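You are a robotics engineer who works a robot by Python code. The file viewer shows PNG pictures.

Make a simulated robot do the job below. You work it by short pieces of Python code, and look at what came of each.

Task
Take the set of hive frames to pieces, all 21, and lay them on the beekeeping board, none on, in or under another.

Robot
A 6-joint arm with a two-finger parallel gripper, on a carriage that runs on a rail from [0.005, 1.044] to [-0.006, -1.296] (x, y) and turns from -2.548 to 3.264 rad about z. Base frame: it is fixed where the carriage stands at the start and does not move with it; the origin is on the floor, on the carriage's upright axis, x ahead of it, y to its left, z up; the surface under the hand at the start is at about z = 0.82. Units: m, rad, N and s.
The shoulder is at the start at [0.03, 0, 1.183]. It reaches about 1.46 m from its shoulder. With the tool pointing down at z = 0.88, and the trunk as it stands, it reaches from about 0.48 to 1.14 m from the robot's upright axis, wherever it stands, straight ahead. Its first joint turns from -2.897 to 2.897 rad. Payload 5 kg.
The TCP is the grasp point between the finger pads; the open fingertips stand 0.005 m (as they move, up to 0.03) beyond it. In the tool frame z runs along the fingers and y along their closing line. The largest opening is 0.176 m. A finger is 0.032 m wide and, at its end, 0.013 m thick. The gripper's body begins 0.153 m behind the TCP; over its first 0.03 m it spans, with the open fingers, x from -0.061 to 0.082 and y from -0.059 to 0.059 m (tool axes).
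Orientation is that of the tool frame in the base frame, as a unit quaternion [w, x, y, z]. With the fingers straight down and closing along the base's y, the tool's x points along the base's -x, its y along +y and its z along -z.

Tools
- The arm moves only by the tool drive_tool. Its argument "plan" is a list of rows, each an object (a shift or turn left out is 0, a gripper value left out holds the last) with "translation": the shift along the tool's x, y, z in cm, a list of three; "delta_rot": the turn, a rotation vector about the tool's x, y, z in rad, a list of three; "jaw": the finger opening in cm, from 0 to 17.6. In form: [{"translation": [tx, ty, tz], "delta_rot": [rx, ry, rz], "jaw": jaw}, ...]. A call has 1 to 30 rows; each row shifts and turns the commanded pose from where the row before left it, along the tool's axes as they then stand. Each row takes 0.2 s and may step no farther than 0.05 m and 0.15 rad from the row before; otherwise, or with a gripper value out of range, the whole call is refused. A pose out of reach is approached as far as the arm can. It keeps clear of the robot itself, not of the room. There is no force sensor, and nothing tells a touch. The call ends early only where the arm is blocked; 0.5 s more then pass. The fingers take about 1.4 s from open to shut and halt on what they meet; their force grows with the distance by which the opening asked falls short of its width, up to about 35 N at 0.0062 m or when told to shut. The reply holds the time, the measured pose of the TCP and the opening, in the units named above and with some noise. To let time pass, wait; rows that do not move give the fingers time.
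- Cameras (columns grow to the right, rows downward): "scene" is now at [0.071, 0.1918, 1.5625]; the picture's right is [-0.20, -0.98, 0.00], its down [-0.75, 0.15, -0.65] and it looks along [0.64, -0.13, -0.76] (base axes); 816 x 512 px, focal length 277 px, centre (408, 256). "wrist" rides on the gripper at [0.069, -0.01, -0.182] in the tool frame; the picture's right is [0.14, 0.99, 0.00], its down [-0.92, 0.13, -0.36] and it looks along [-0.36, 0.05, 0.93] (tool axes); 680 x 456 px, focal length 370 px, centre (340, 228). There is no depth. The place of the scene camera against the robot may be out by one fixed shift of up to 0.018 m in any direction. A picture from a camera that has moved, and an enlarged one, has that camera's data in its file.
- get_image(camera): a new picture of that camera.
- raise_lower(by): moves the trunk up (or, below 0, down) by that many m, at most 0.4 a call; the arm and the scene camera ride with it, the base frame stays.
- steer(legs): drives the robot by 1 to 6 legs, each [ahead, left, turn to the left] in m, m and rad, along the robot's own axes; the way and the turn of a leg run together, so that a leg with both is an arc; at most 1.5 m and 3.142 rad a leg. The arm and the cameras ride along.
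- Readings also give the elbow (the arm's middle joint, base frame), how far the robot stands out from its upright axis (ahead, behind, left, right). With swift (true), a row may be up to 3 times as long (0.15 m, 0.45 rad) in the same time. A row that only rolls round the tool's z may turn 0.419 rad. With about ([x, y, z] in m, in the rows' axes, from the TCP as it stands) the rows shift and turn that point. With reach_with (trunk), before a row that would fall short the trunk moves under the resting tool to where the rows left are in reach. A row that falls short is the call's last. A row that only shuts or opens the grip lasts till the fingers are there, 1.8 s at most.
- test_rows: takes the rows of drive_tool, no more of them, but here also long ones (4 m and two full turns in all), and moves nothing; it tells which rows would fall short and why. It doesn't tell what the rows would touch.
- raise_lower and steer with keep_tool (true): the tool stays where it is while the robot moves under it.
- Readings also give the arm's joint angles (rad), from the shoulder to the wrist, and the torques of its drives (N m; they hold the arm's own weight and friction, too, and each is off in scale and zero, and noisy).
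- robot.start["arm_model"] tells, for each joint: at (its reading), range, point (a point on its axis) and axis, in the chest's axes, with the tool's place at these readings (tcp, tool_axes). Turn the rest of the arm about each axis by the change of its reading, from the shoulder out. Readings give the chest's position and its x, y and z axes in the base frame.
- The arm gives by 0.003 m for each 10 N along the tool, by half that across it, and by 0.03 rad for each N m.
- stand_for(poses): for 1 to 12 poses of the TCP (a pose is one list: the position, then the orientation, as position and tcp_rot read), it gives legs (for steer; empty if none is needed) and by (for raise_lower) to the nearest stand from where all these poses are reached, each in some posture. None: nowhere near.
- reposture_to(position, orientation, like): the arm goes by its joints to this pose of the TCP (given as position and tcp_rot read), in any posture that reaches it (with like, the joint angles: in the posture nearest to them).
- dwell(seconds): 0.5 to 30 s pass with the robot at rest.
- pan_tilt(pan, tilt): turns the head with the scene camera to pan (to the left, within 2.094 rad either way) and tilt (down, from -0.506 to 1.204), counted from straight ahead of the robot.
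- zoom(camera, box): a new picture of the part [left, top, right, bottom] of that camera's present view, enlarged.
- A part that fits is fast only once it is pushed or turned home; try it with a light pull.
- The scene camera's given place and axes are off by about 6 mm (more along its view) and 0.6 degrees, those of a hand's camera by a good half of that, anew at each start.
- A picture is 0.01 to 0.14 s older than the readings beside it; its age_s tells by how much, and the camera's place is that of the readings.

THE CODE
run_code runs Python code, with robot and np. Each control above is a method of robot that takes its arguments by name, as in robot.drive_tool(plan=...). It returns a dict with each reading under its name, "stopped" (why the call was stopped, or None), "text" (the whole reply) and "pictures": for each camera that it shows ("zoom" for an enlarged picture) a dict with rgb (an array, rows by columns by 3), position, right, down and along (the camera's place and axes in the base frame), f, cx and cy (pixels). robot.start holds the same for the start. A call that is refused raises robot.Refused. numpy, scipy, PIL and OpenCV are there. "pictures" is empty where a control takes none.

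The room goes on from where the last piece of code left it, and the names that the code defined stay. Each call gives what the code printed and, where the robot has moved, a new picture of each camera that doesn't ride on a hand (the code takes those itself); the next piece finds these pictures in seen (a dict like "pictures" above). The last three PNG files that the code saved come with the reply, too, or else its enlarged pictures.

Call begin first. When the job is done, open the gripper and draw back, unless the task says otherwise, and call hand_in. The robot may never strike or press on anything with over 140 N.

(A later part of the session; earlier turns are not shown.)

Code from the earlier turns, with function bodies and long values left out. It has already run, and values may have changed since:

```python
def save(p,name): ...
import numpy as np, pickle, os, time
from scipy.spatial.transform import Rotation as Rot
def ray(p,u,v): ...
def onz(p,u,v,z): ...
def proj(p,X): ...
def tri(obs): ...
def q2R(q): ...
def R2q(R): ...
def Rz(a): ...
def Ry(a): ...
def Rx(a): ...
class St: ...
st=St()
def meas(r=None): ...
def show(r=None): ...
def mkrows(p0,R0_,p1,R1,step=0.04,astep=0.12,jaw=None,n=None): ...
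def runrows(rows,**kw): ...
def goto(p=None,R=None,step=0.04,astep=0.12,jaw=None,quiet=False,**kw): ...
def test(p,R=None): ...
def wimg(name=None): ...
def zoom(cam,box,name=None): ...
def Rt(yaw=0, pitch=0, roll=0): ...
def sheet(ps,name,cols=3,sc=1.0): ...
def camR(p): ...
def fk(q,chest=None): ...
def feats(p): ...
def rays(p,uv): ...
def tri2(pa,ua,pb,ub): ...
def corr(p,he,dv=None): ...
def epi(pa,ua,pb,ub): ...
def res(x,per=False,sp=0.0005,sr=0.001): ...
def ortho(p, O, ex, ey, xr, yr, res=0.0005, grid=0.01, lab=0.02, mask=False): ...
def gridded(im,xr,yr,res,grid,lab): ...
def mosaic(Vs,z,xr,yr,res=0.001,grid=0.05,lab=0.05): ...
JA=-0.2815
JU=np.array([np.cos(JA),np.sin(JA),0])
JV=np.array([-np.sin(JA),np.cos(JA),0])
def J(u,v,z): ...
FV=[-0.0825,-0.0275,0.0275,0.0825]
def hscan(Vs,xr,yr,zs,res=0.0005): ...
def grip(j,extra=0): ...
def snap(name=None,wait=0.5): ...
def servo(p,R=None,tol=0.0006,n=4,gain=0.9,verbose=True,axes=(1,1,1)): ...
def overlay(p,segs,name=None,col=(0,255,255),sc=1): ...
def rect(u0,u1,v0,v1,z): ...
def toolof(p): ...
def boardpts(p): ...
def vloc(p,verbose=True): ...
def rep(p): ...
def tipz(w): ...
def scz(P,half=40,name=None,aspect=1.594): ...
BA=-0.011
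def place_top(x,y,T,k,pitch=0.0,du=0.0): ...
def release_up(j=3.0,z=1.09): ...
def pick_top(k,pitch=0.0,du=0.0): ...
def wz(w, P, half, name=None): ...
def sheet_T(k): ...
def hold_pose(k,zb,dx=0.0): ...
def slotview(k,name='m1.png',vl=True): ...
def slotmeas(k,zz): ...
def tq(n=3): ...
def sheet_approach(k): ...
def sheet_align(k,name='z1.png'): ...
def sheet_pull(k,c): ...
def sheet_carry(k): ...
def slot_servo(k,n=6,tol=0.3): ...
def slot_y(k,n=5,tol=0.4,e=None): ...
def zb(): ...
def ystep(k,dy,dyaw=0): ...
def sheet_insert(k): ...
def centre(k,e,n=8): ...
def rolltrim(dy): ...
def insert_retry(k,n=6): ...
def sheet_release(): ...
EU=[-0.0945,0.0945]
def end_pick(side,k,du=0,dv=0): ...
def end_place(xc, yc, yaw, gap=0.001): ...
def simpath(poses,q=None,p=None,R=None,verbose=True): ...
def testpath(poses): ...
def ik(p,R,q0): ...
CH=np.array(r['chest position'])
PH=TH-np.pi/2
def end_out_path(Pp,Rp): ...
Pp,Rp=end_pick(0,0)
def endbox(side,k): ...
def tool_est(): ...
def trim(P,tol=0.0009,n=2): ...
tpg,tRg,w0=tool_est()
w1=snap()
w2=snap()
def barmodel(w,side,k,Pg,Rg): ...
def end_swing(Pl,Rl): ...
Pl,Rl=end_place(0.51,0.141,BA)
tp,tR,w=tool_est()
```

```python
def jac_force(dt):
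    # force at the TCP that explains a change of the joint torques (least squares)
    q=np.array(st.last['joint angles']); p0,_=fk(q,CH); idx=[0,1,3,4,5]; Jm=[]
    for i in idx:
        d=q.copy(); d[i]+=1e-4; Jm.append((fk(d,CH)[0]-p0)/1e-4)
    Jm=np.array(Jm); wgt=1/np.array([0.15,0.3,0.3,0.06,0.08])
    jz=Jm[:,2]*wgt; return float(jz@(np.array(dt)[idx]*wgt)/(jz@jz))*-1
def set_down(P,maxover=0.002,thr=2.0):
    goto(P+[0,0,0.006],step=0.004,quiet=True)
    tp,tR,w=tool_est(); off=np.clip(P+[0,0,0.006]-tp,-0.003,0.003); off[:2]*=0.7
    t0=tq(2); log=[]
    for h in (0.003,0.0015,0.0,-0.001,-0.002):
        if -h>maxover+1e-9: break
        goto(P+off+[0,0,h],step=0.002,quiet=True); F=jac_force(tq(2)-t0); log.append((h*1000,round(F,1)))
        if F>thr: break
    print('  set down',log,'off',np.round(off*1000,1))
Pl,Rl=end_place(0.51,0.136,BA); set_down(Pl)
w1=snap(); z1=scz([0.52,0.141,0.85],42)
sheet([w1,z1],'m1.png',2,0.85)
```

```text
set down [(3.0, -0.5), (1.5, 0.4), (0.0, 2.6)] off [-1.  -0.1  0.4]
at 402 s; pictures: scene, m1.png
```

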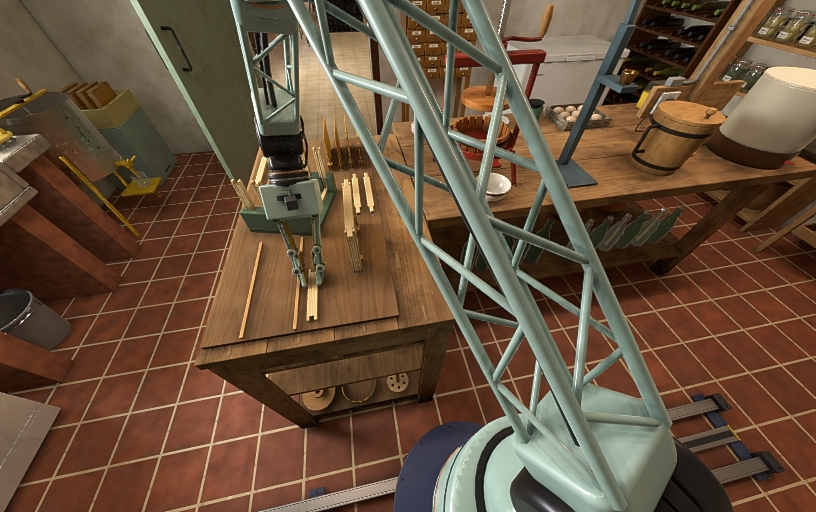

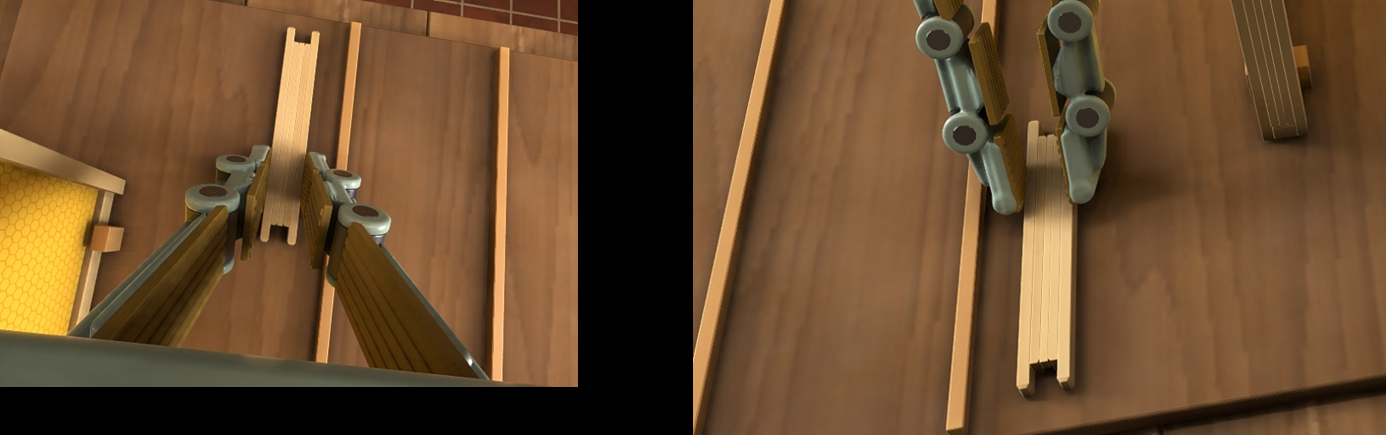

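```python
def end_release():
    goto(st.p+[0,0,0.0004],quiet=True); grip(3.1); goto(st.p+[0,0,0.02],step=0.006,quiet=True); goto([st.p[0],st.p[1],1.08],step=0.035,quiet=True)
    return snap()
def end_take(side,k):
    global tpg,tRg
    Pp,Rp=end_pick(side,k); pre=Pp-Rp[:,2]*0.035
    path=[(pre+[0,0,0.075],Rp),(pre,Rp),(Pp,Rp)]+end_out_path(Pp,Rp)
    t=testpath(path); assert t.startswith('every'),t
    goto(pre+[0,0,0.075],Rp,jaw=3.6,astep=0.09,step=0.025,quiet=True); goto(pre+[0,0,0.01],step=0.02,quiet=True); goto(pre,step=0.005,quiet=True)
    goto(Pp,step=0.008,quiet=True); trim(Pp)
    grip(2.7); grip(0); print('grip',st.last['width']); assert 0.021<st.last['width']<0.0265
    tpg,tRg,w0=tool_est()
    t0=tq(2); goto(st.p+[0,0,0.008],step=0.002,quiet=True); F=jac_force(tq(2)-t0); print('  pull',round(F,1)); assert F>-12
    goto(st.p+[0,0,0.077],step=0.005,quiet=True); w=snap(); assert 0.021<st.last['width']<0.0265
    return overlay(w,barmodel(w,side,k,tpg,tRg)[:1])
a=end_release()
b=end_take(0,1)
sheet([a,b],'m1.png',2)
```

```text
trim left [0.3 0.1 0.5] rot [ 0.5 -8.4 -2.6]
grip 0.0243
  pull -0.2
at 424 s; pictures: scene, m1.png
```

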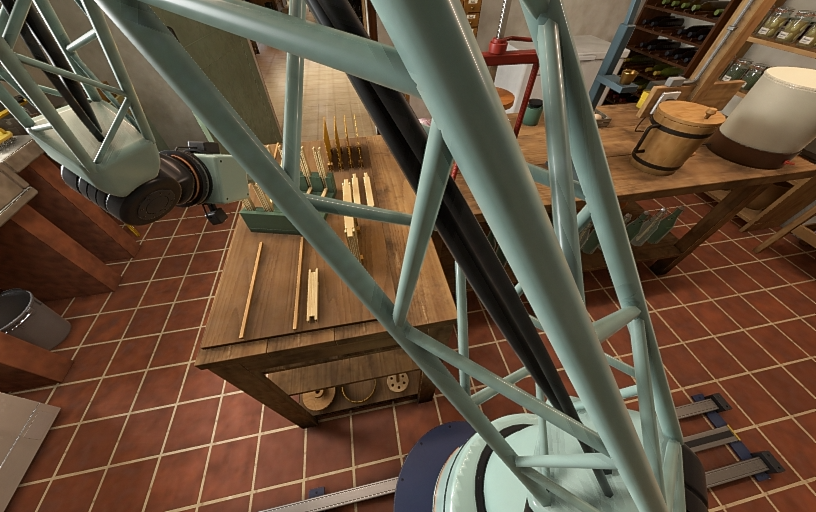

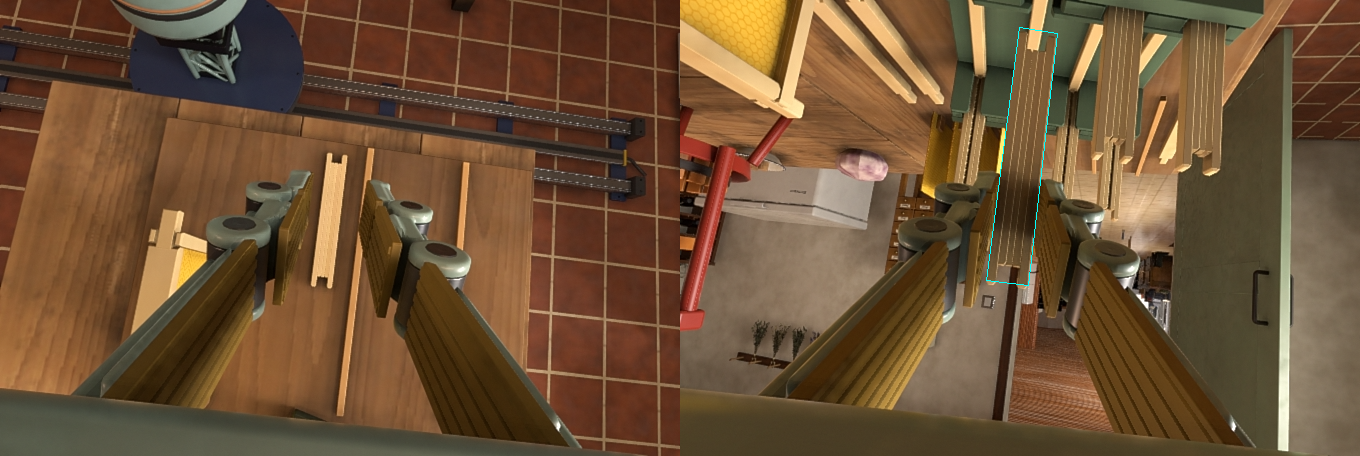

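```python
def end_lay(x,y,yaw):
    Pl,Rl=end_place(x,y,yaw); end_swing(Pl,Rl); set_down(Pl); w=snap(); return w,end_release()
a,b=end_lay(0.51,0.213,BA)
c=end_take(0,2)
sheet([a,b,c],'m1.png',2)
```

```text
t 432.9 p [0.5579 0.2091 0.8771] err mm [ 1.2 -3.4  1.1] rot err [-0.    -0.006  0.003] w 0.0243 stop None
  set down [(3.0, -0.4), (1.5, 1.9), (0.0, 7.1)] off [-0.6  0.4 -0.5]
  trim left [ 0.5 -0.7  0. ] rot [-2.1 -9.4  5.6]
grip 0.0239
  pull -0.3
at 463 s; pictures: scene, m1.png
```

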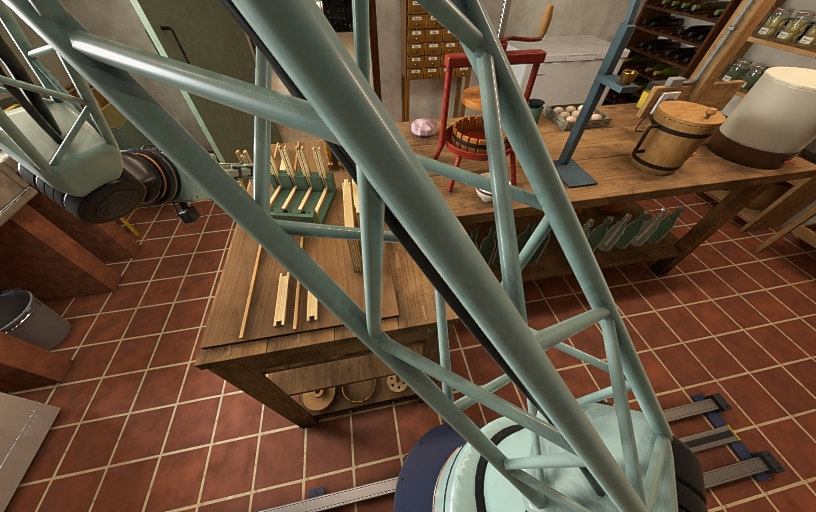

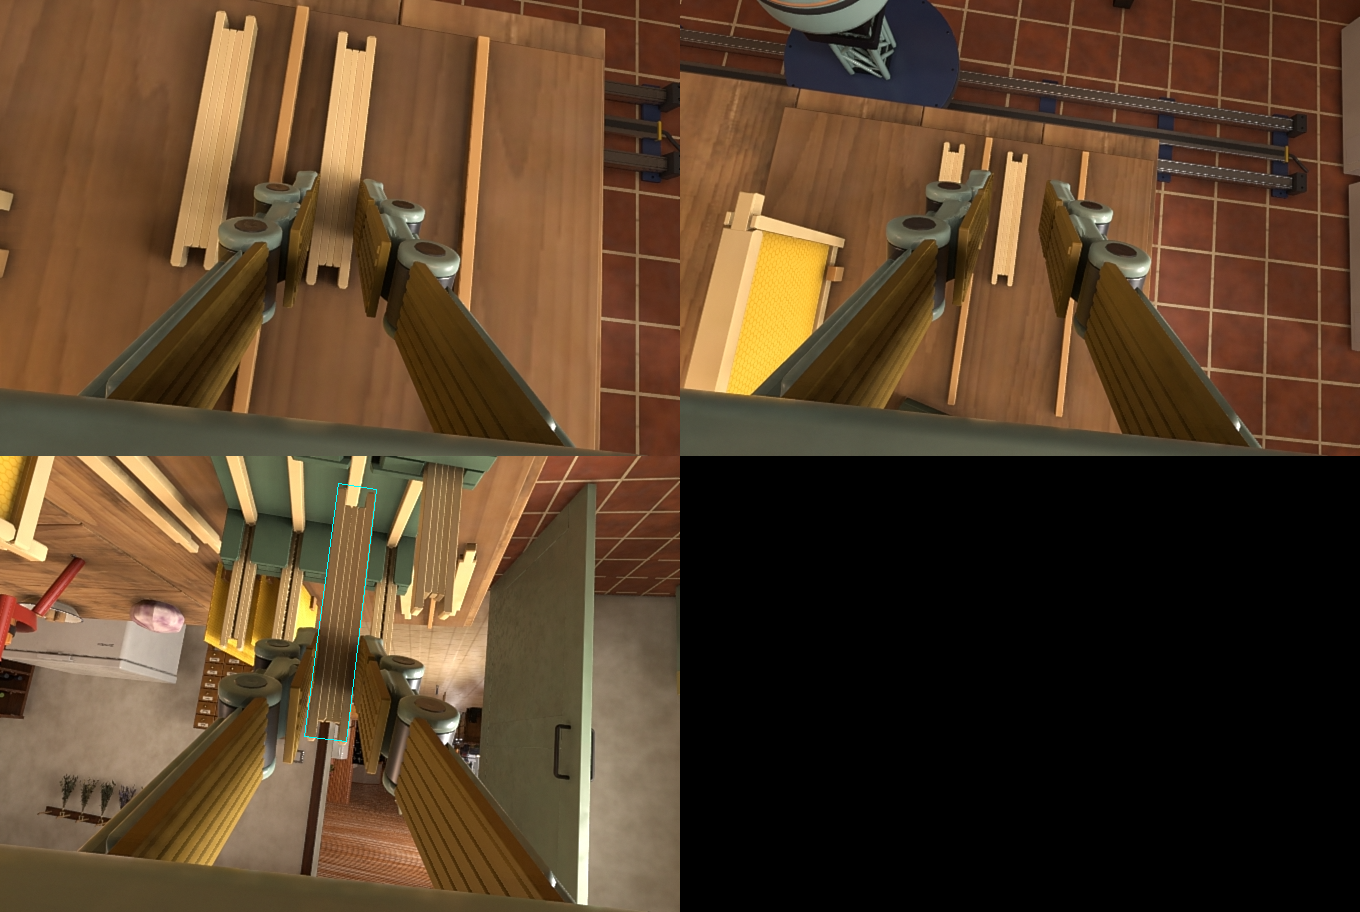

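```python
def set_down(P,maxover=0.002,thr=1.5):
    goto(P+[0,0,0.007],step=0.004,quiet=True)
    tp,tR,w=tool_est(); off=np.clip(P+[0,0,0.007]-tp,-0.003,0.003); off[:2]*=0.7
    t0=tq(2); log=[]
    for h in (0.0035,0.002,0.001,0.0,-0.001,-0.002):
        if -h>maxover+1e-9: break
        goto(P+off+[0,0,h],step=0.002,quiet=True); F=jac_force(tq(2)-t0); log.append((h*1000,round(F,1)))
        if F>thr: break
    print('  set down',log,'off',np.round(off*1000,1))
a,b=end_lay(0.51,0.260,BA)
c=end_take(0,3)
d,e_=end_lay(0.508,0.340,BA)
sheet([a,c,d,e_],'m1.png',2)
```

```text
t 471.4 p [0.5581 0.2583 0.8758] err mm [ 1.4 -1.2 -0.2] rot err [ 0.002 -0.006  0.004] w 0.0239 stop None
  set down [(3.5, -0.5), (2.0, 1.5), (1.0, 6.9)] off [-1.8 -0.3  0.5]
  trim left [-0.1  0.4 -0.1] rot [ 1.9 -9.   3.3]
grip 0.0242
  pull -0.2
t 506.2 p [0.5563 0.3382 0.8747] err mm [ 1.6 -1.3 -1.3] rot err [ 0.002 -0.01   0.002] w 0.0242 stop None
  set down [(3.5, 0.5), (2.0, 1.2), (1.0, 2.3)] off [-2.1  0.3  2.1]
at 516 s; pictures: scene, m1.png
```

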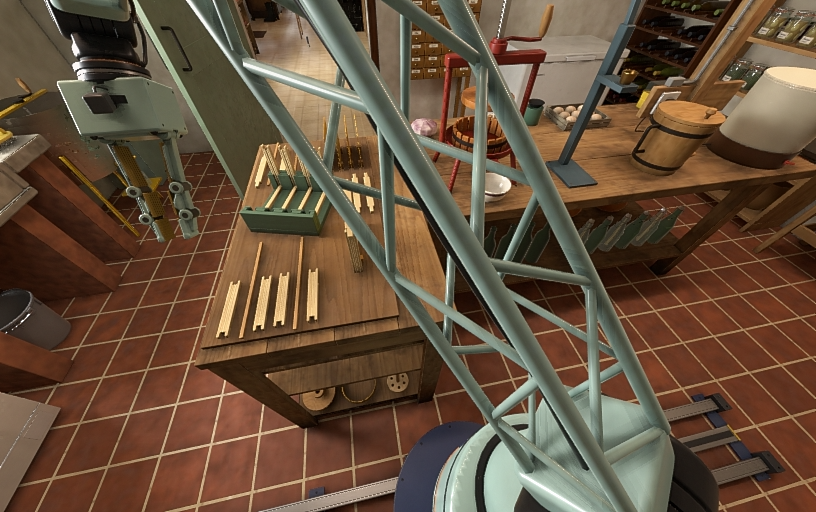

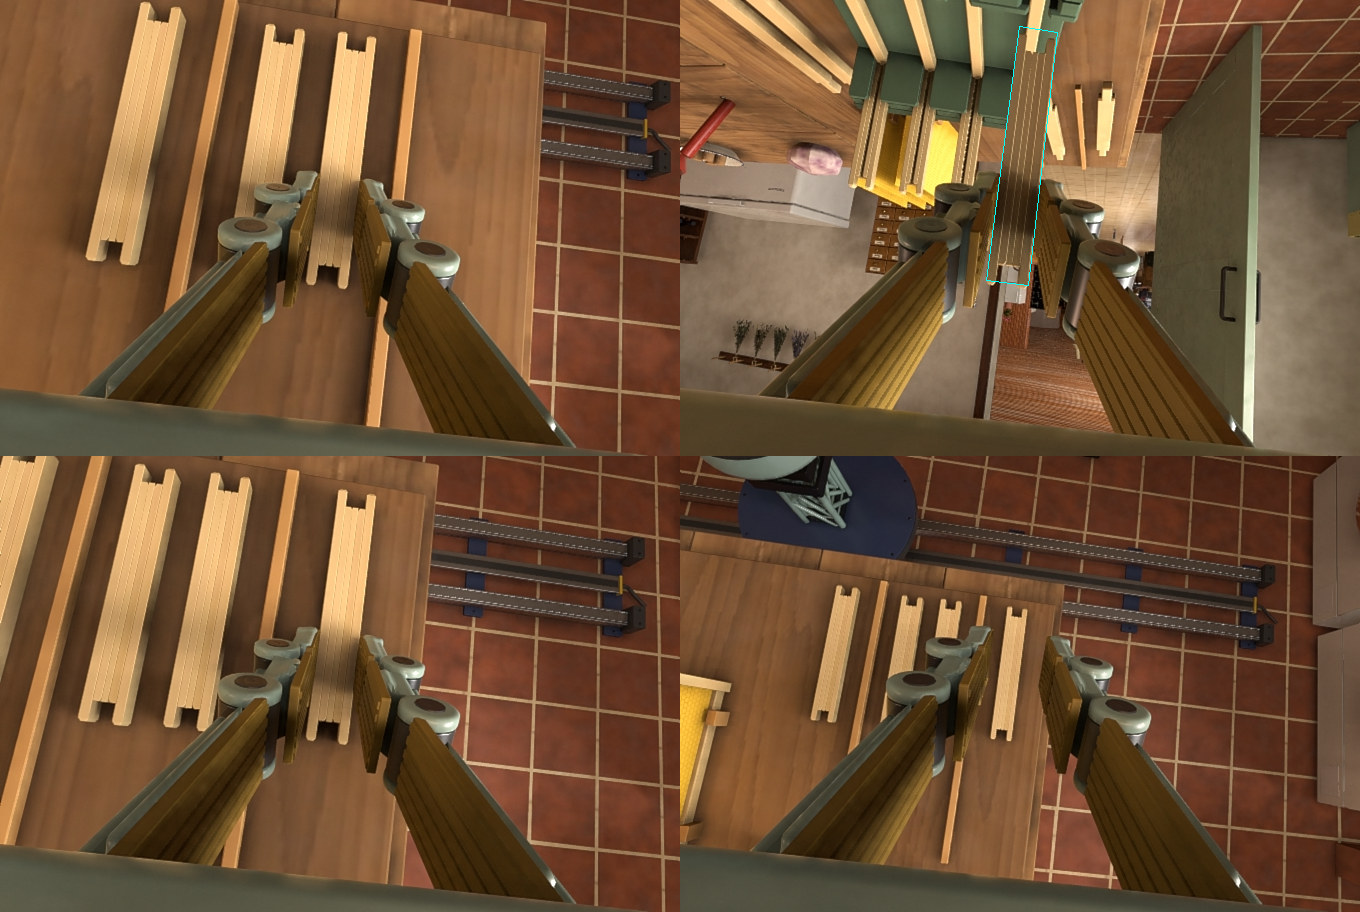

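```python
def far_path(k,x,y,yaw,ztr=1.0):
    Pp,Rp=end_pick(1,k); Pl,Rl=end_place(x,y,yaw)
    path=[(Pp+[0,0,0.11]-JU*0.02,Rt(JA,0.2)),(np.array([0.68,0.22,1.06]),Rt(0,PH))]
    if yaw>2: path+=[(np.array([0.64,0.24,ztr]),Rt(np.pi/2,PH)),(np.array([0.66,0.22,ztr]),Rl),(np.array([Pl[0],Pl[1],min(ztr,0.95)]),Rl)]
    else: path+=[(np.array([0.56,0.22,ztr]),Rl),(np.array([Pl[0],0.2,ztr]),Rl),(np.array([Pl[0],Pl[1],0.95]),Rl)]
    return Pp,Rp,Pl,Rl,path+[(Pl+[0,0,0.04],Rl)]
FAR={0:(0.443,0.022,np.pi/2+BA),1:(0.488,0.022,np.pi/2+BA),2:(0.61,0.088,np.pi+BA),3:(0.69,0.345,np.pi+BA)}
for k,a in FAR.items():
    Pp,Rp,Pl,Rl,path=far_path(k,*a)
    full=[(Pp+[0,0,0.085],Rp)]+path+[(Pl,Rl)]
    print(k,testpath(full)); simpath(full)
```

```text
0 every row is in reach
[0.908 0.099 1.061] [-0.59  0.62  0.    1.91 -1.82  0.75  2.44] maxstep 0.24 minq5 0.60 err 0.0000
[0.889 0.105 1.086] [-0.41  0.64  0.    1.39 -0.15  0.97  0.77] maxstep 0.28 minq5 0.56 err 0.0000
[0.68 0.22 1.06] [-0.49  0.77  0.    1.26  0.24  1.58  0.44] maxstep 0.09 minq5 1.06 err 0.0000
[0.56 0.22 1.  ] [-0.85  0.65  0.    1.66 -0.35  1.26 -0.53] maxstep 0.07 minq5 1.26 err 0.0000
[0.444 0.2   1.   ] [-0.96  0.55  0.    1.88 -0.31  1.17 -0.41] maxstep 0.11 minq5 1.17 err 0.0000
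[0.444 0.069 0.95 ] [-0.83  0.5   0.    2.14 -0.42  0.95 -0.4 ] maxstep 0.09 minq5 0.95 err 0.0000
[0.444 0.069 0.904] [-0.83  0.57  0.    2.16 -0.45  0.87 -0.35] maxstep 0.04 minq5 0.87 err 0.0000
[0.444 0.069 0.864] [-0.83  0.63  0.    2.18 -0.48  0.8  -0.31] maxstep 0.03 minq5 0.80 err 0.0000
1 every row is in reach
[0.924 0.152 1.061] [-0.63  0.67  0.    1.8  -1.72  0.77  2.35] maxstep 0.22 minq5 0.64 err 0.0000
[0.904 0.158 1.086] [-0.46  0.7   0.    1.27 -0.16  1.03  0.81] maxstep 0.26 minq5 0.62 err 0.0000
[0.68 0.22 1.06] [-0.49  0.77  0.    1.26  0.24  1.58  0.44] maxstep 0.08 minq5 1.11 err 0.0000
[0.56 0.22 1.  ] [-0.85  0.65  0.    1.66 -0.35  1.26 -0.53] maxstep 0.07 minq5 1.26 err 0.0000
[0.489 0.2   1.   ] [-0.91  0.58  0.    1.82 -0.33  1.2  -0.46] maxstep 0.08 minq5 1.20 err 0.0000
[0.489 0.069 0.95 ] [-0.78  0.53  0.    2.07 -0.44  0.97 -0.45] maxstep 0.09 minq5 0.97 err 0.0000
[0.489 0.069 0.904] [-0.78  0.6   0.    2.09 -0.47  0.9  -0.4 ] maxstep 0.04 minq5 0.90 err 0.0000
[0.489 0.069 0.864] [-0.78  0.65  0.    2.11 -0.49  0.83 -0.36] maxstep 0.03 minq5 0.83 err 0.0000
2 every row is in reach
[0.939 0.205 1.061] [-0.68  0.71  0.    1.69 -1.62  0.79  2.25] maxstep 0.20 minq5 0.69 err 0.0000
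[0.92  0.211 1.086] [-0.5   0.76  0.    1.14 -0.16  1.1   0.84] maxstep 0.23 minq5 0.68 err 0.0000
[0.68 0.22 1.06] [-0.49  0.77  0.    1.26  0.24  1.58  0.44] maxstep 0.08 minq5 1.17 err 0.0000
[0.64 0.24 1.  ] [-0.8   0.74  0.    1.47 -0.37  1.34 -0.61] maxstep 0.08 minq5 1.34 err 0.0000
[0.66 0.22 1.  ] [-0.76  0.46  0.    2.06 -1.02  0.42 -1.46] maxstep 0.07 minq5 0.42 err 0.0000
[0.563 0.089 0.95 ] [-0.7   0.38  0.    2.43 -1.8   0.34 -0.68] maxstep 0.23 minq5 0.34 err 0.0000
[0.563 0.089 0.904] [-0.7   0.47  0.    2.45 -2.08  0.38 -0.39] maxstep 0.16 minq5 0.36 err 0.0000
[0.563 0.089 0.864] [-0.7   0.55  0.    2.47 -2.26  0.44 -0.19] maxstep 0.11 minq5 0.41 err 0.0000
3 every row is in reach
[0.954 0.258 1.061] [-0.71  0.77  0.    1.57 -1.52  0.81  2.16] maxstep 0.19 minq5 0.73 err 0.0000
[0.935 0.264 1.086] [-0.54  0.84  0.    0.98 -0.16  1.19  0.87] maxstep 0.21 minq5 0.74 err 0.0000
[0.68 0.22 1.06] [-0.49  0.77  0.    1.26  0.24  1.58  0.44] maxstep 0.08 minq5 1.24 err 0.0000
[0.64 0.24 1.  ] [-0.8   0.74  0.    1.47 -0.37  1.34 -0.61] maxstep 0.08 minq5 1.34 err 0.0000
[0.66 0.22 1.  ] [-0.76  0.46  0.    2.06 -1.02  0.42 -1.46] maxstep 0.07 minq5 0.42 err 0.0000
[0.643 0.346 0.95 ] [-0.9   0.61  0.    1.9  -0.98  0.5  -1.38] maxstep 0.06 minq5 0.45 err 0.0000
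[0.643 0.346 0.904] [-0.9   0.66  0.    1.92 -1.11  0.46 -1.24] maxstep 0.07 minq5 0.46 err 0.0000
[0.643 0.346 0.864] [-0.9   0.71  0.    1.93 -1.23  0.43 -1.1 ] maxstep 0.07 minq5 0.43 err 0.0000
at 516 s; pictures: scene
```

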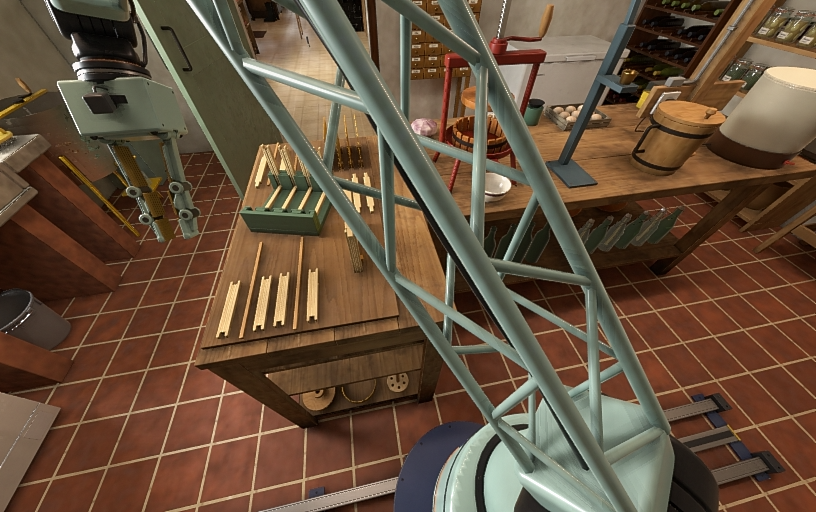

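```python
def far_carry(k):
    Pp,Rp,Pl,Rl,path=far_path(k,*FAR[k])
    t=testpath(path+[(Pl,Rl)]); assert t.startswith('every'),t
    for P,R in path: goto(P,R,astep=0.08,step=0.025,quiet=True)
    goto(Pl+[0,0,0.012],step=0.008); return Pl,Rl,path
def far_back(path):
    goto(st.p+[0,0,0.0004],quiet=True); grip(3.1); goto(st.p+[0,0,0.02],step=0.006,quiet=True)
    goto(*path[-2],step=0.03,quiet=True); w=snap()
    for P,R in path[-3:0:-1]: goto(P,R,astep=0.1,step=0.035,quiet=True)
    return w
goto([0.68,0.22,1.08],Rt(0,0),quiet=True)
a=end_take(1,0)
Pl,Rl,path=far_carry(0); b=snap(); b=overlay(b,barmodel(b,1,0,tpg,tRg)[:1])
sheet([a,b],'m1.png',2)
```

```text
trim left [-0.6  0.6  0.5] rot [-0.7 -6.3  1.7]
grip 0.024
  pull -1.6
t 548.9 p [0.4461 0.0663 0.8742] err mm [ 2.6 -2.4 -1.8] rot err [-0.    -0.008  0.004] w 0.024 stop None
at 549 s; pictures: scene, m1.png
```

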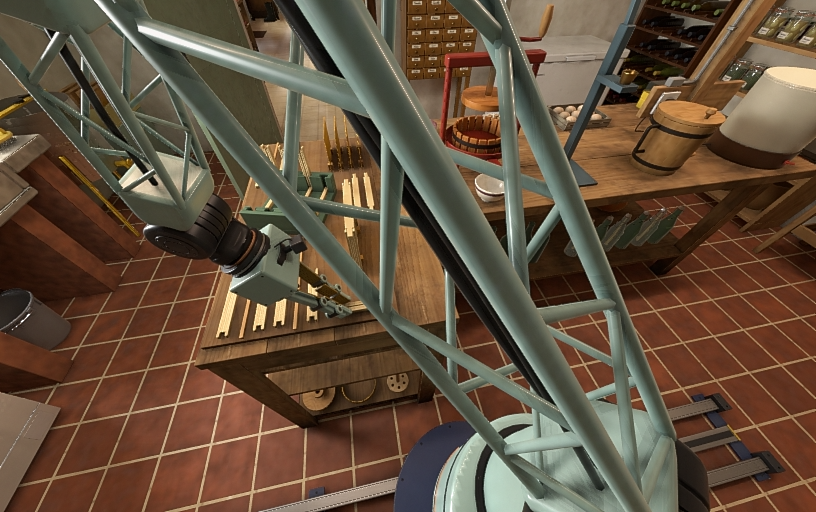

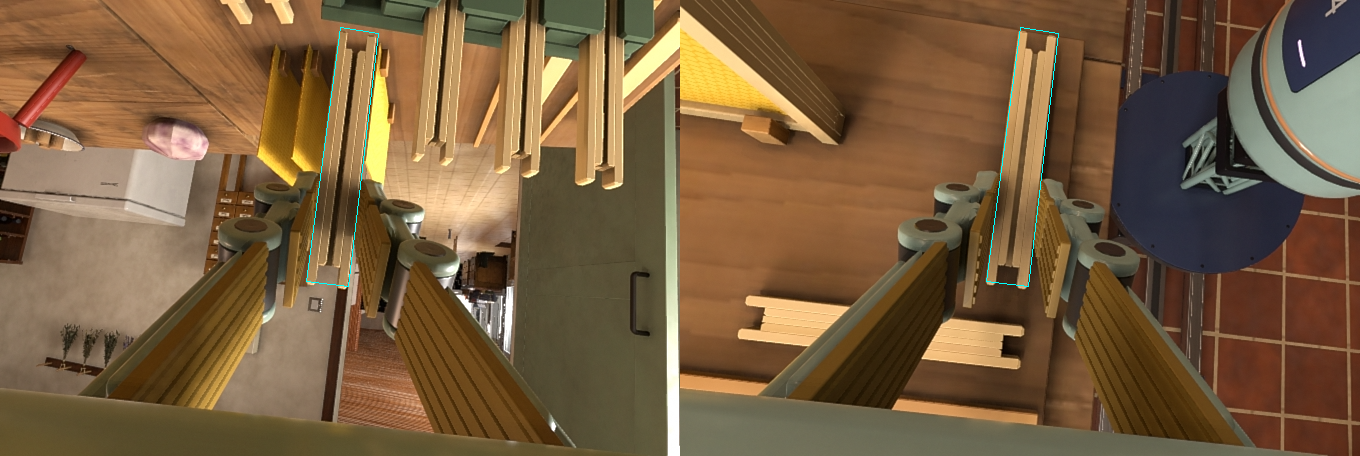

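```python
set_down(Pl); a=far_back(path)
b=end_take(1,1)
Pl,Rl,path=far_carry(1); c=snap(); c=overlay(c,barmodel(c,1,1,tpg,tRg)[:1])
sheet([a,b,c],'m1.png',2)
```

```text
set down [(3.5, 0.1), (2.0, -0.2), (1.0, 2.6)] off [-1.7  2.   2.8]
  trim left [-0.6  0.7 -0.5] rot [-1.1 -5.3  4. ]
grip 0.0242
  pull 0.1
t 595.6 p [0.4902 0.0665 0.8743] err mm [ 1.7 -2.2 -1.7] rot err [-0.003 -0.008  0.004] w 0.0242 stop None
at 596 s; pictures: scene, m1.png
```

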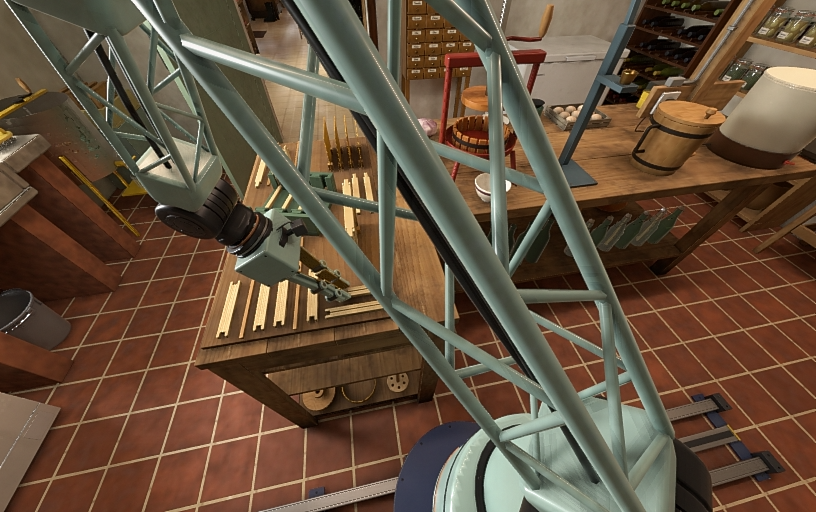

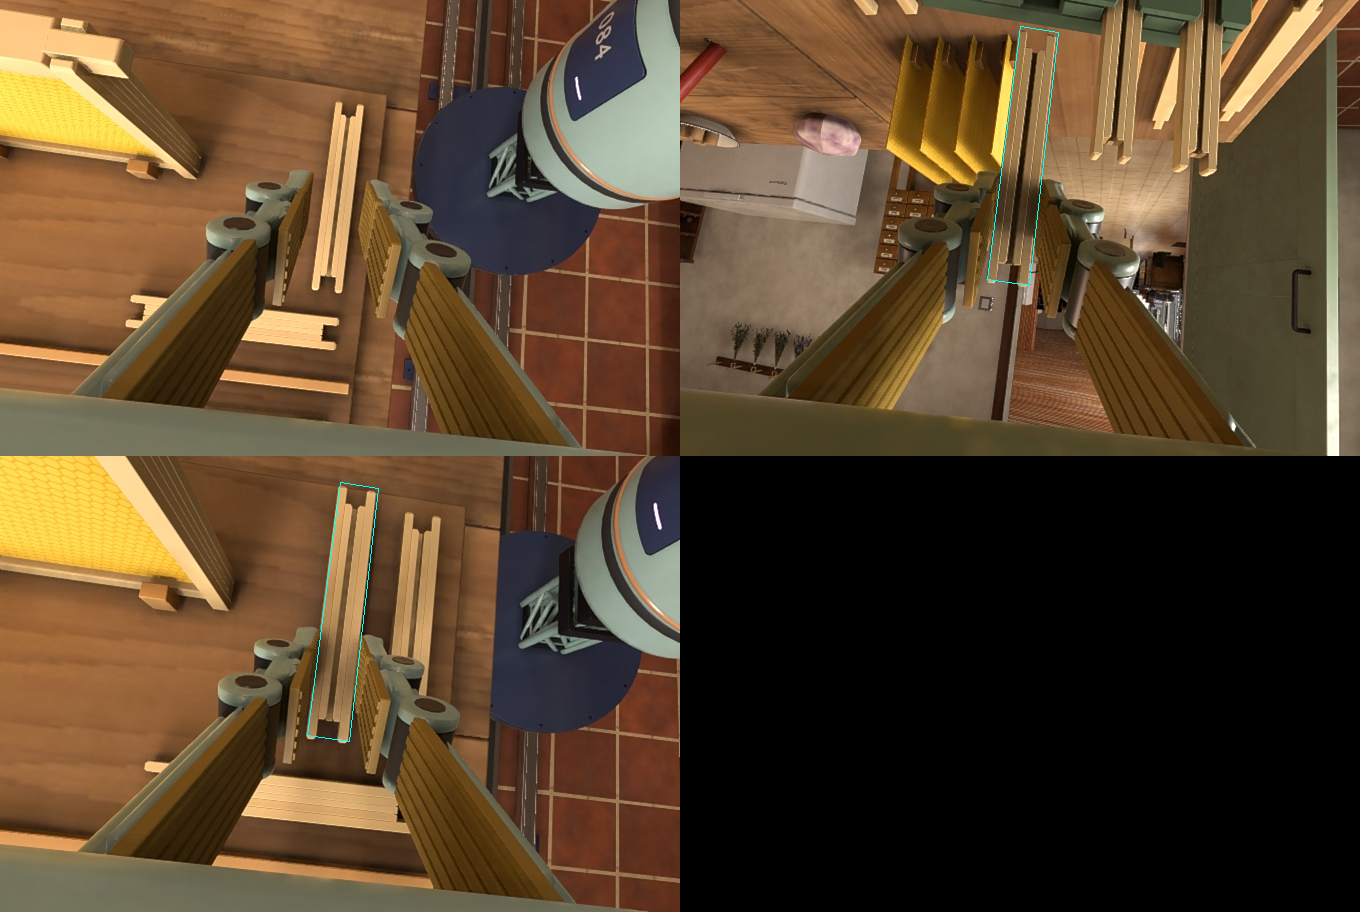

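```python
set_down(Pl); a=far_back(path)
b=end_take(1,2)
Pl,Rl,path=far_carry(2); c=snap(); c=overlay(c,barmodel(c,1,2,tpg,tRg)[:1])
sheet([a,b,c],'m1.png',2)
```

```text
set down [(3.5, 0.1), (2.0, -0.2), (1.0, 0.4), (0.0, 3.9)] off [-1.6  1.5  3. ]
  trim left [ 0.2 -0.8  0.6] rot [-5.7 -7.2  0.3]
grip 0.0242
  pull 0.3
t 648.8 p [0.5637 0.0833 0.8752] err mm [ 0.4 -5.2 -0.8] rot err [-0.002 -0.009  0.002] w 0.0242 stop None
at 649 s; pictures: scene, m1.png
```

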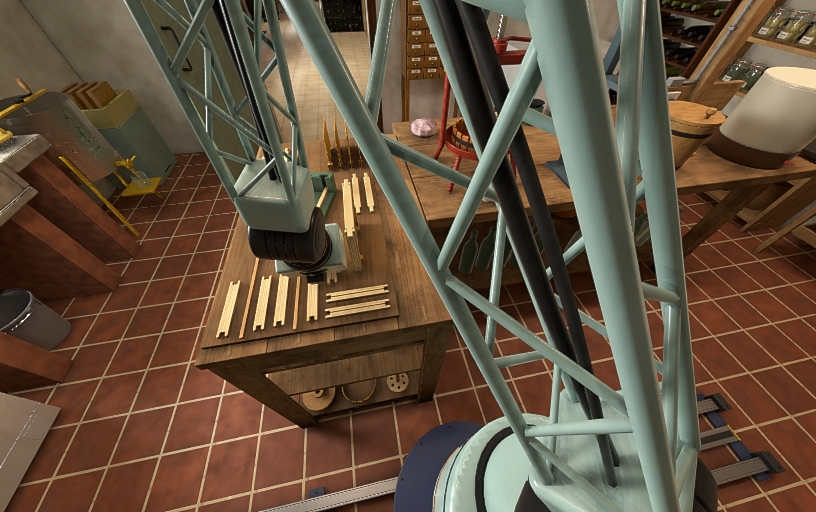

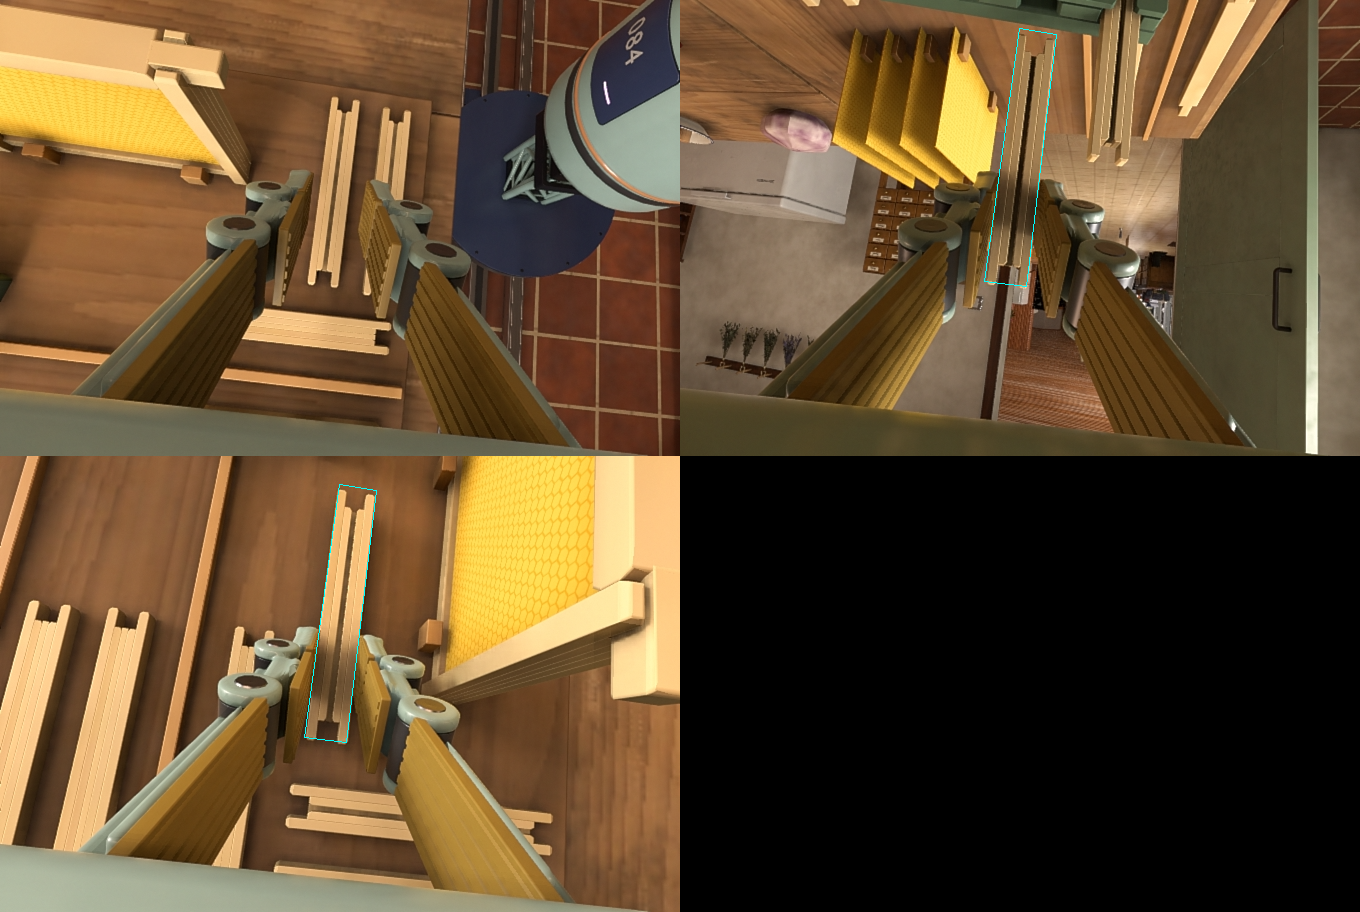

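```python
set_down(Pl); a=far_back(path)
b=end_take(1,3)
Pl,Rl,path=far_carry(3); c=snap(); c=overlay(c,barmodel(c,1,3,tpg,tRg)[:1])
sheet([a,b,c],'m1.png',2)
```

```text
set down [(3.5, -0.2), (2.0, 2.7)] off [-0.4  2.1  0.9]
  trim left [ 1.1 -0.4  1.3] rot [-5.1 -0.7  3.7]
grip 0.024
  pull -0.2
t 702.1 p [0.6431 0.3418 0.8736] err mm [-0.2 -3.7 -2.4] rot err [-0.006 -0.005  0.001] w 0.024 stop None
at 703 s; pictures: scene, m1.png
```

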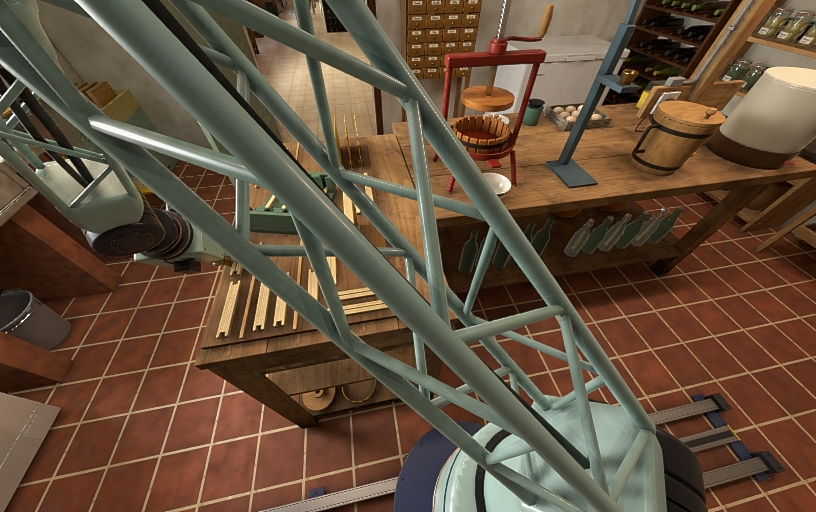

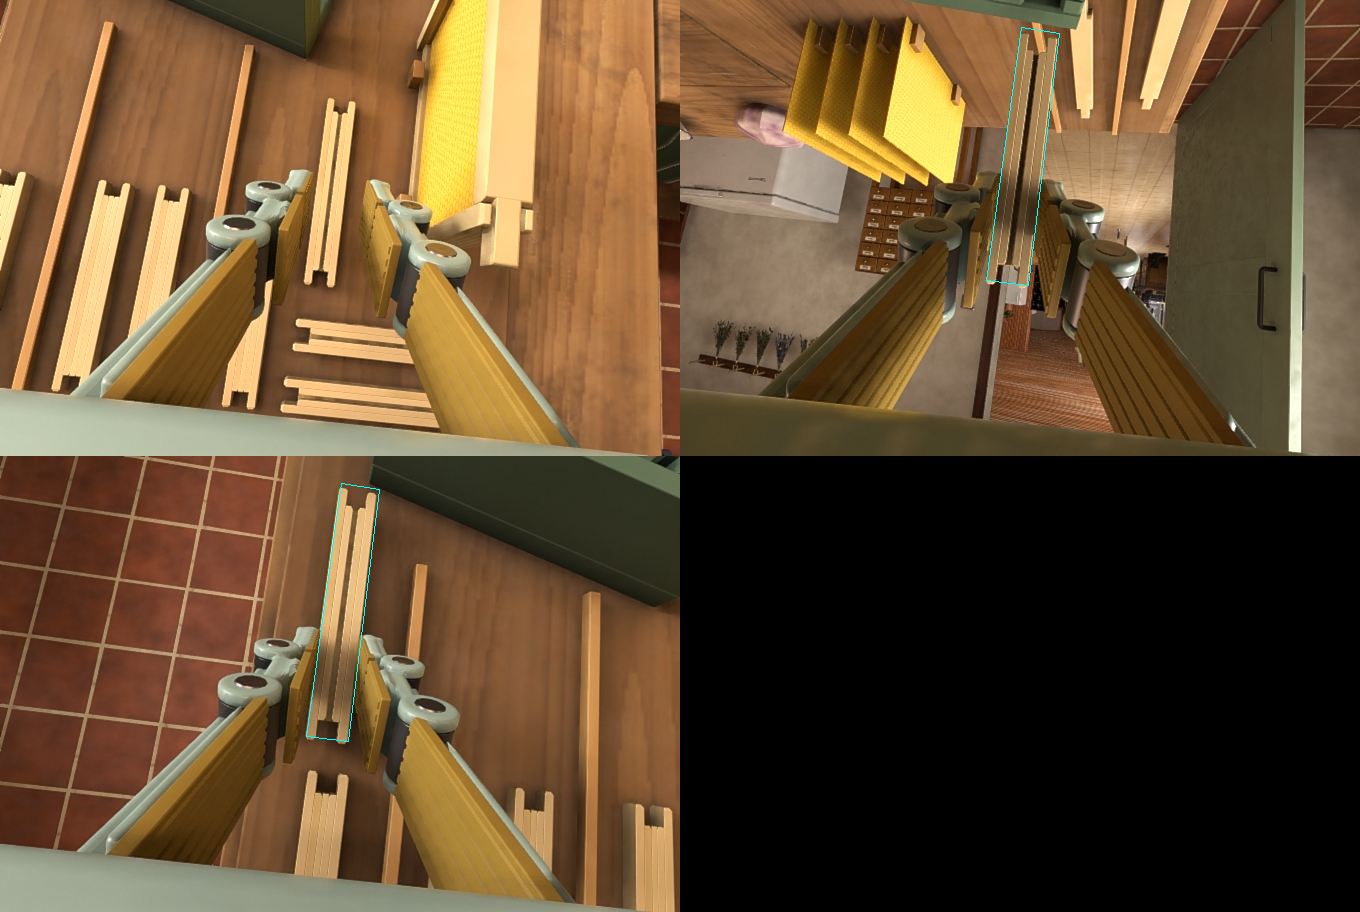

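```python
set_down(Pl); a=far_back(path)
goto([0.8,0.17,1.12],Rt(JA,0.0),jaw=17.6)
r=robot.raise_lower(by=0.08,keep_tool=True); st.last=r
r=robot.steer(legs=[[0,0.27,0]],keep_tool=True); st.last=r; show(); print(r['chest position'],r['robot x, y, heading']); CH=np.array(r['chest position'])
goto(J(0.0,0.0,1.06)); va=vloc(snap(wait=0.8)); rep(va)
sheet([a,va],'m1.png',2)
ortho(va,J(0,0,0.860),JU,JV,(-0.13,0.13),(-0.125,0.125),0.0003).save('m2.png')
```

```text
set down [(3.5, 2.2)] off [-0.8  2.1  1.9]
t 718.9 p [0.8004 0.1665 1.1165] err mm [ 0.4 -3.5 -3.5] rot err [0.    0.002 0.009] w 0.1757 stop None
t 726.6 p [0.7981 0.1652 1.1175] err mm [-1.9 -4.8 -2.5] rot err [-0.003 -0.006  0.013] w 0.1757 stop None
[-0.0009, 0.0445, 1.1632] [0.0007, 0.0449, 0.006]
t 727.7 p [0.8671 0.1947 1.0562] err mm [-0.9 -2.3 -3.8] rot err [-0.008  0.003  0.015] w 0.1757 stop None
   vloc n 309 [-0.3  0.1  1.2 -0.1  0.4 -0.3] med 0.27
   cam-cmd [-1.  -3.3 -4.1] [-3.2 -5.9 14.8]  read-cmd [-1.2 -2.5 -3.6]
at 728 s; pictures: scene, m1.png, m2.png
```

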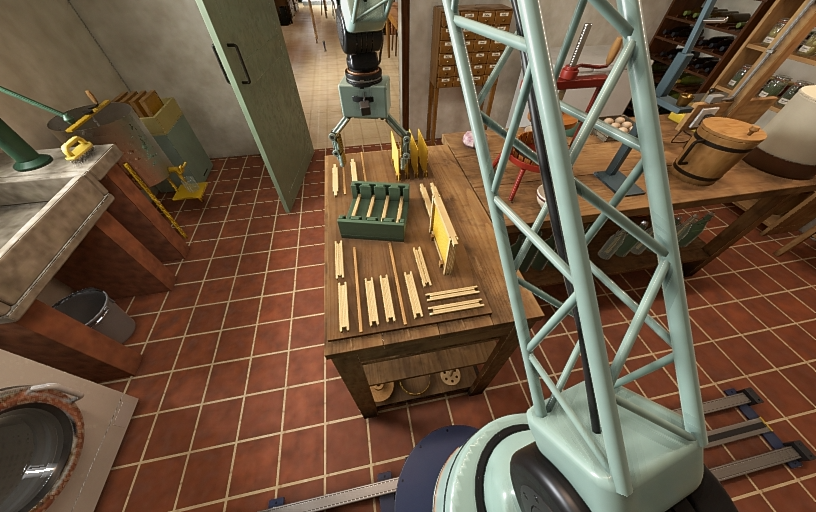

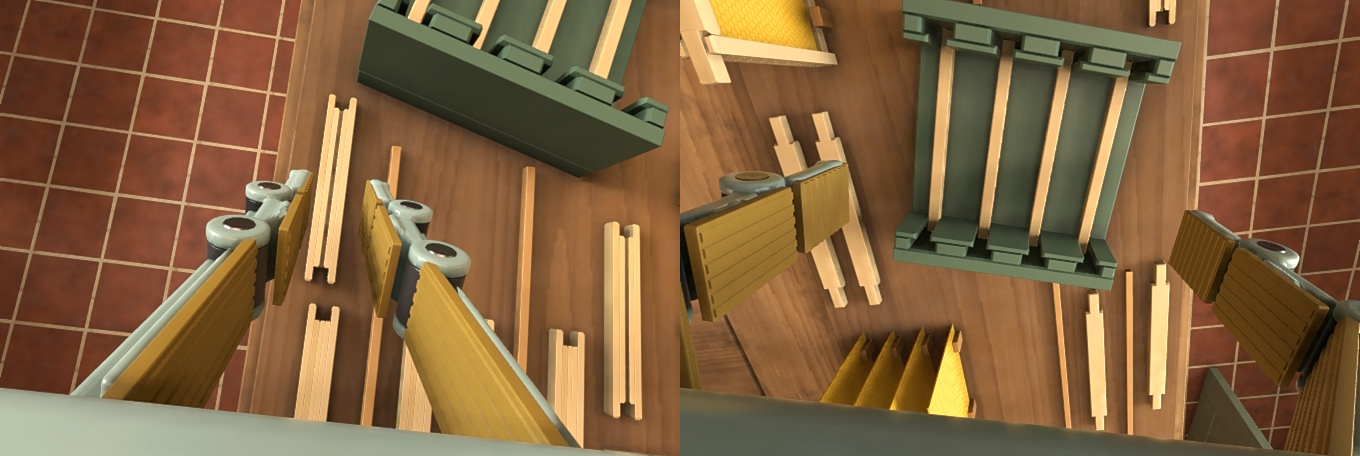

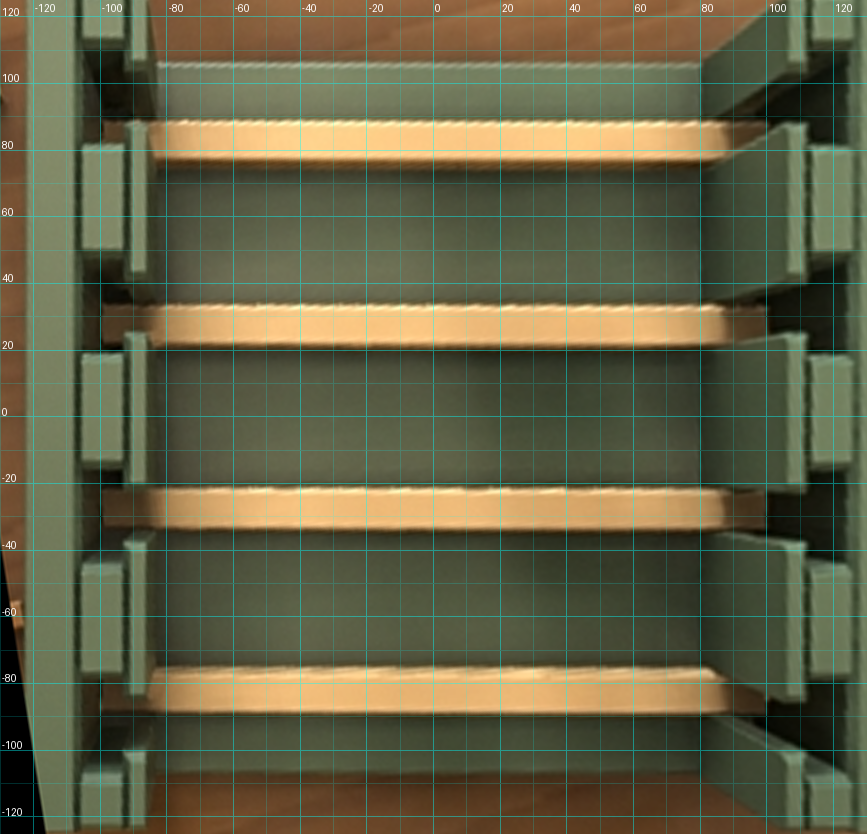

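```python
ep=[];er=[]
for d in ([0.01,0.01,0.005],[-0.02,0,-0.01],[0.01,-0.02,0.01],[0,0.01,-0.005]):
    goto(st.p+d,quiet=True); w=vloc(snap(),False); tp,tR=toolof(w); ep.append(tp-st.p); er.append(Rot.from_matrix(tR@st.R.T).as_rotvec())
print(np.round(np.array(ep)*1000,1),np.round(np.array(er)*1000,1))
st.p=st.p+np.mean(ep,0); st.R=Rot.from_rotvec(np.mean(er,0)).as_matrix()@st.R
def bot_pose(k,pitch):
    R=Rt(JA,pitch); tip=J(0,FV[k],0.8510+0.016*np.sin(pitch)); return tip-R[:,2]*tipz(0.024),R
def bot_approach(k,pitch):
    T,R=bot_pose(k,pitch)
    goto([T[0],T[1],1.04],R,jaw=2.4,quiet=True); goto(T+[0,0,0.03],step=0.03,quiet=True); goto(T+[0,0,0.006],step=0.008,quiet=True)
    tp,tR,w=trim(T+[0,0,0.006]); goto(st.p+[0,0,-0.006],step=0.003)
    return T
T=bot_approach(0,0.0); w=snap(); rep(w)
overlay(w,[rect(-.1,.1,v-.006,v+.006,0.86) for v in FV[:2]],'w1.png',sc=2); print(tq(2))
```

```text
[[-0.7 -4.3 -4.2]
 [-0.4 -3.8 -4. ]
 [ 0.3 -4.8 -3.6]
 [ 0.6 -5.5 -3.3]] [[-5.  -4.6 14.5]
 [-4.2 -4.4 14.5]
 [-3.4 -5.  15. ]
 [-4.1 -4.7 14.8]]
  trim left [1.  0.3 0.3] rot [ 1.8  1.2 -1.3]
t 740.2 p [0.8465 0.1183 0.8814] err mm [-0.1  0.8  3. ] rot err [ 0.002  0.002 -0.001] w 0.0238 stop None
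   cam-cmd [-0.8  0.4  3.1] [ 0.3 -0.8 -2.7]  read-cmd [-0.2  0.8  3. ]
[  2.37 -62.84   0.26 -15.96  -0.46   0.81   0.16]
at 741 s; pictures: scene, w1.png
```

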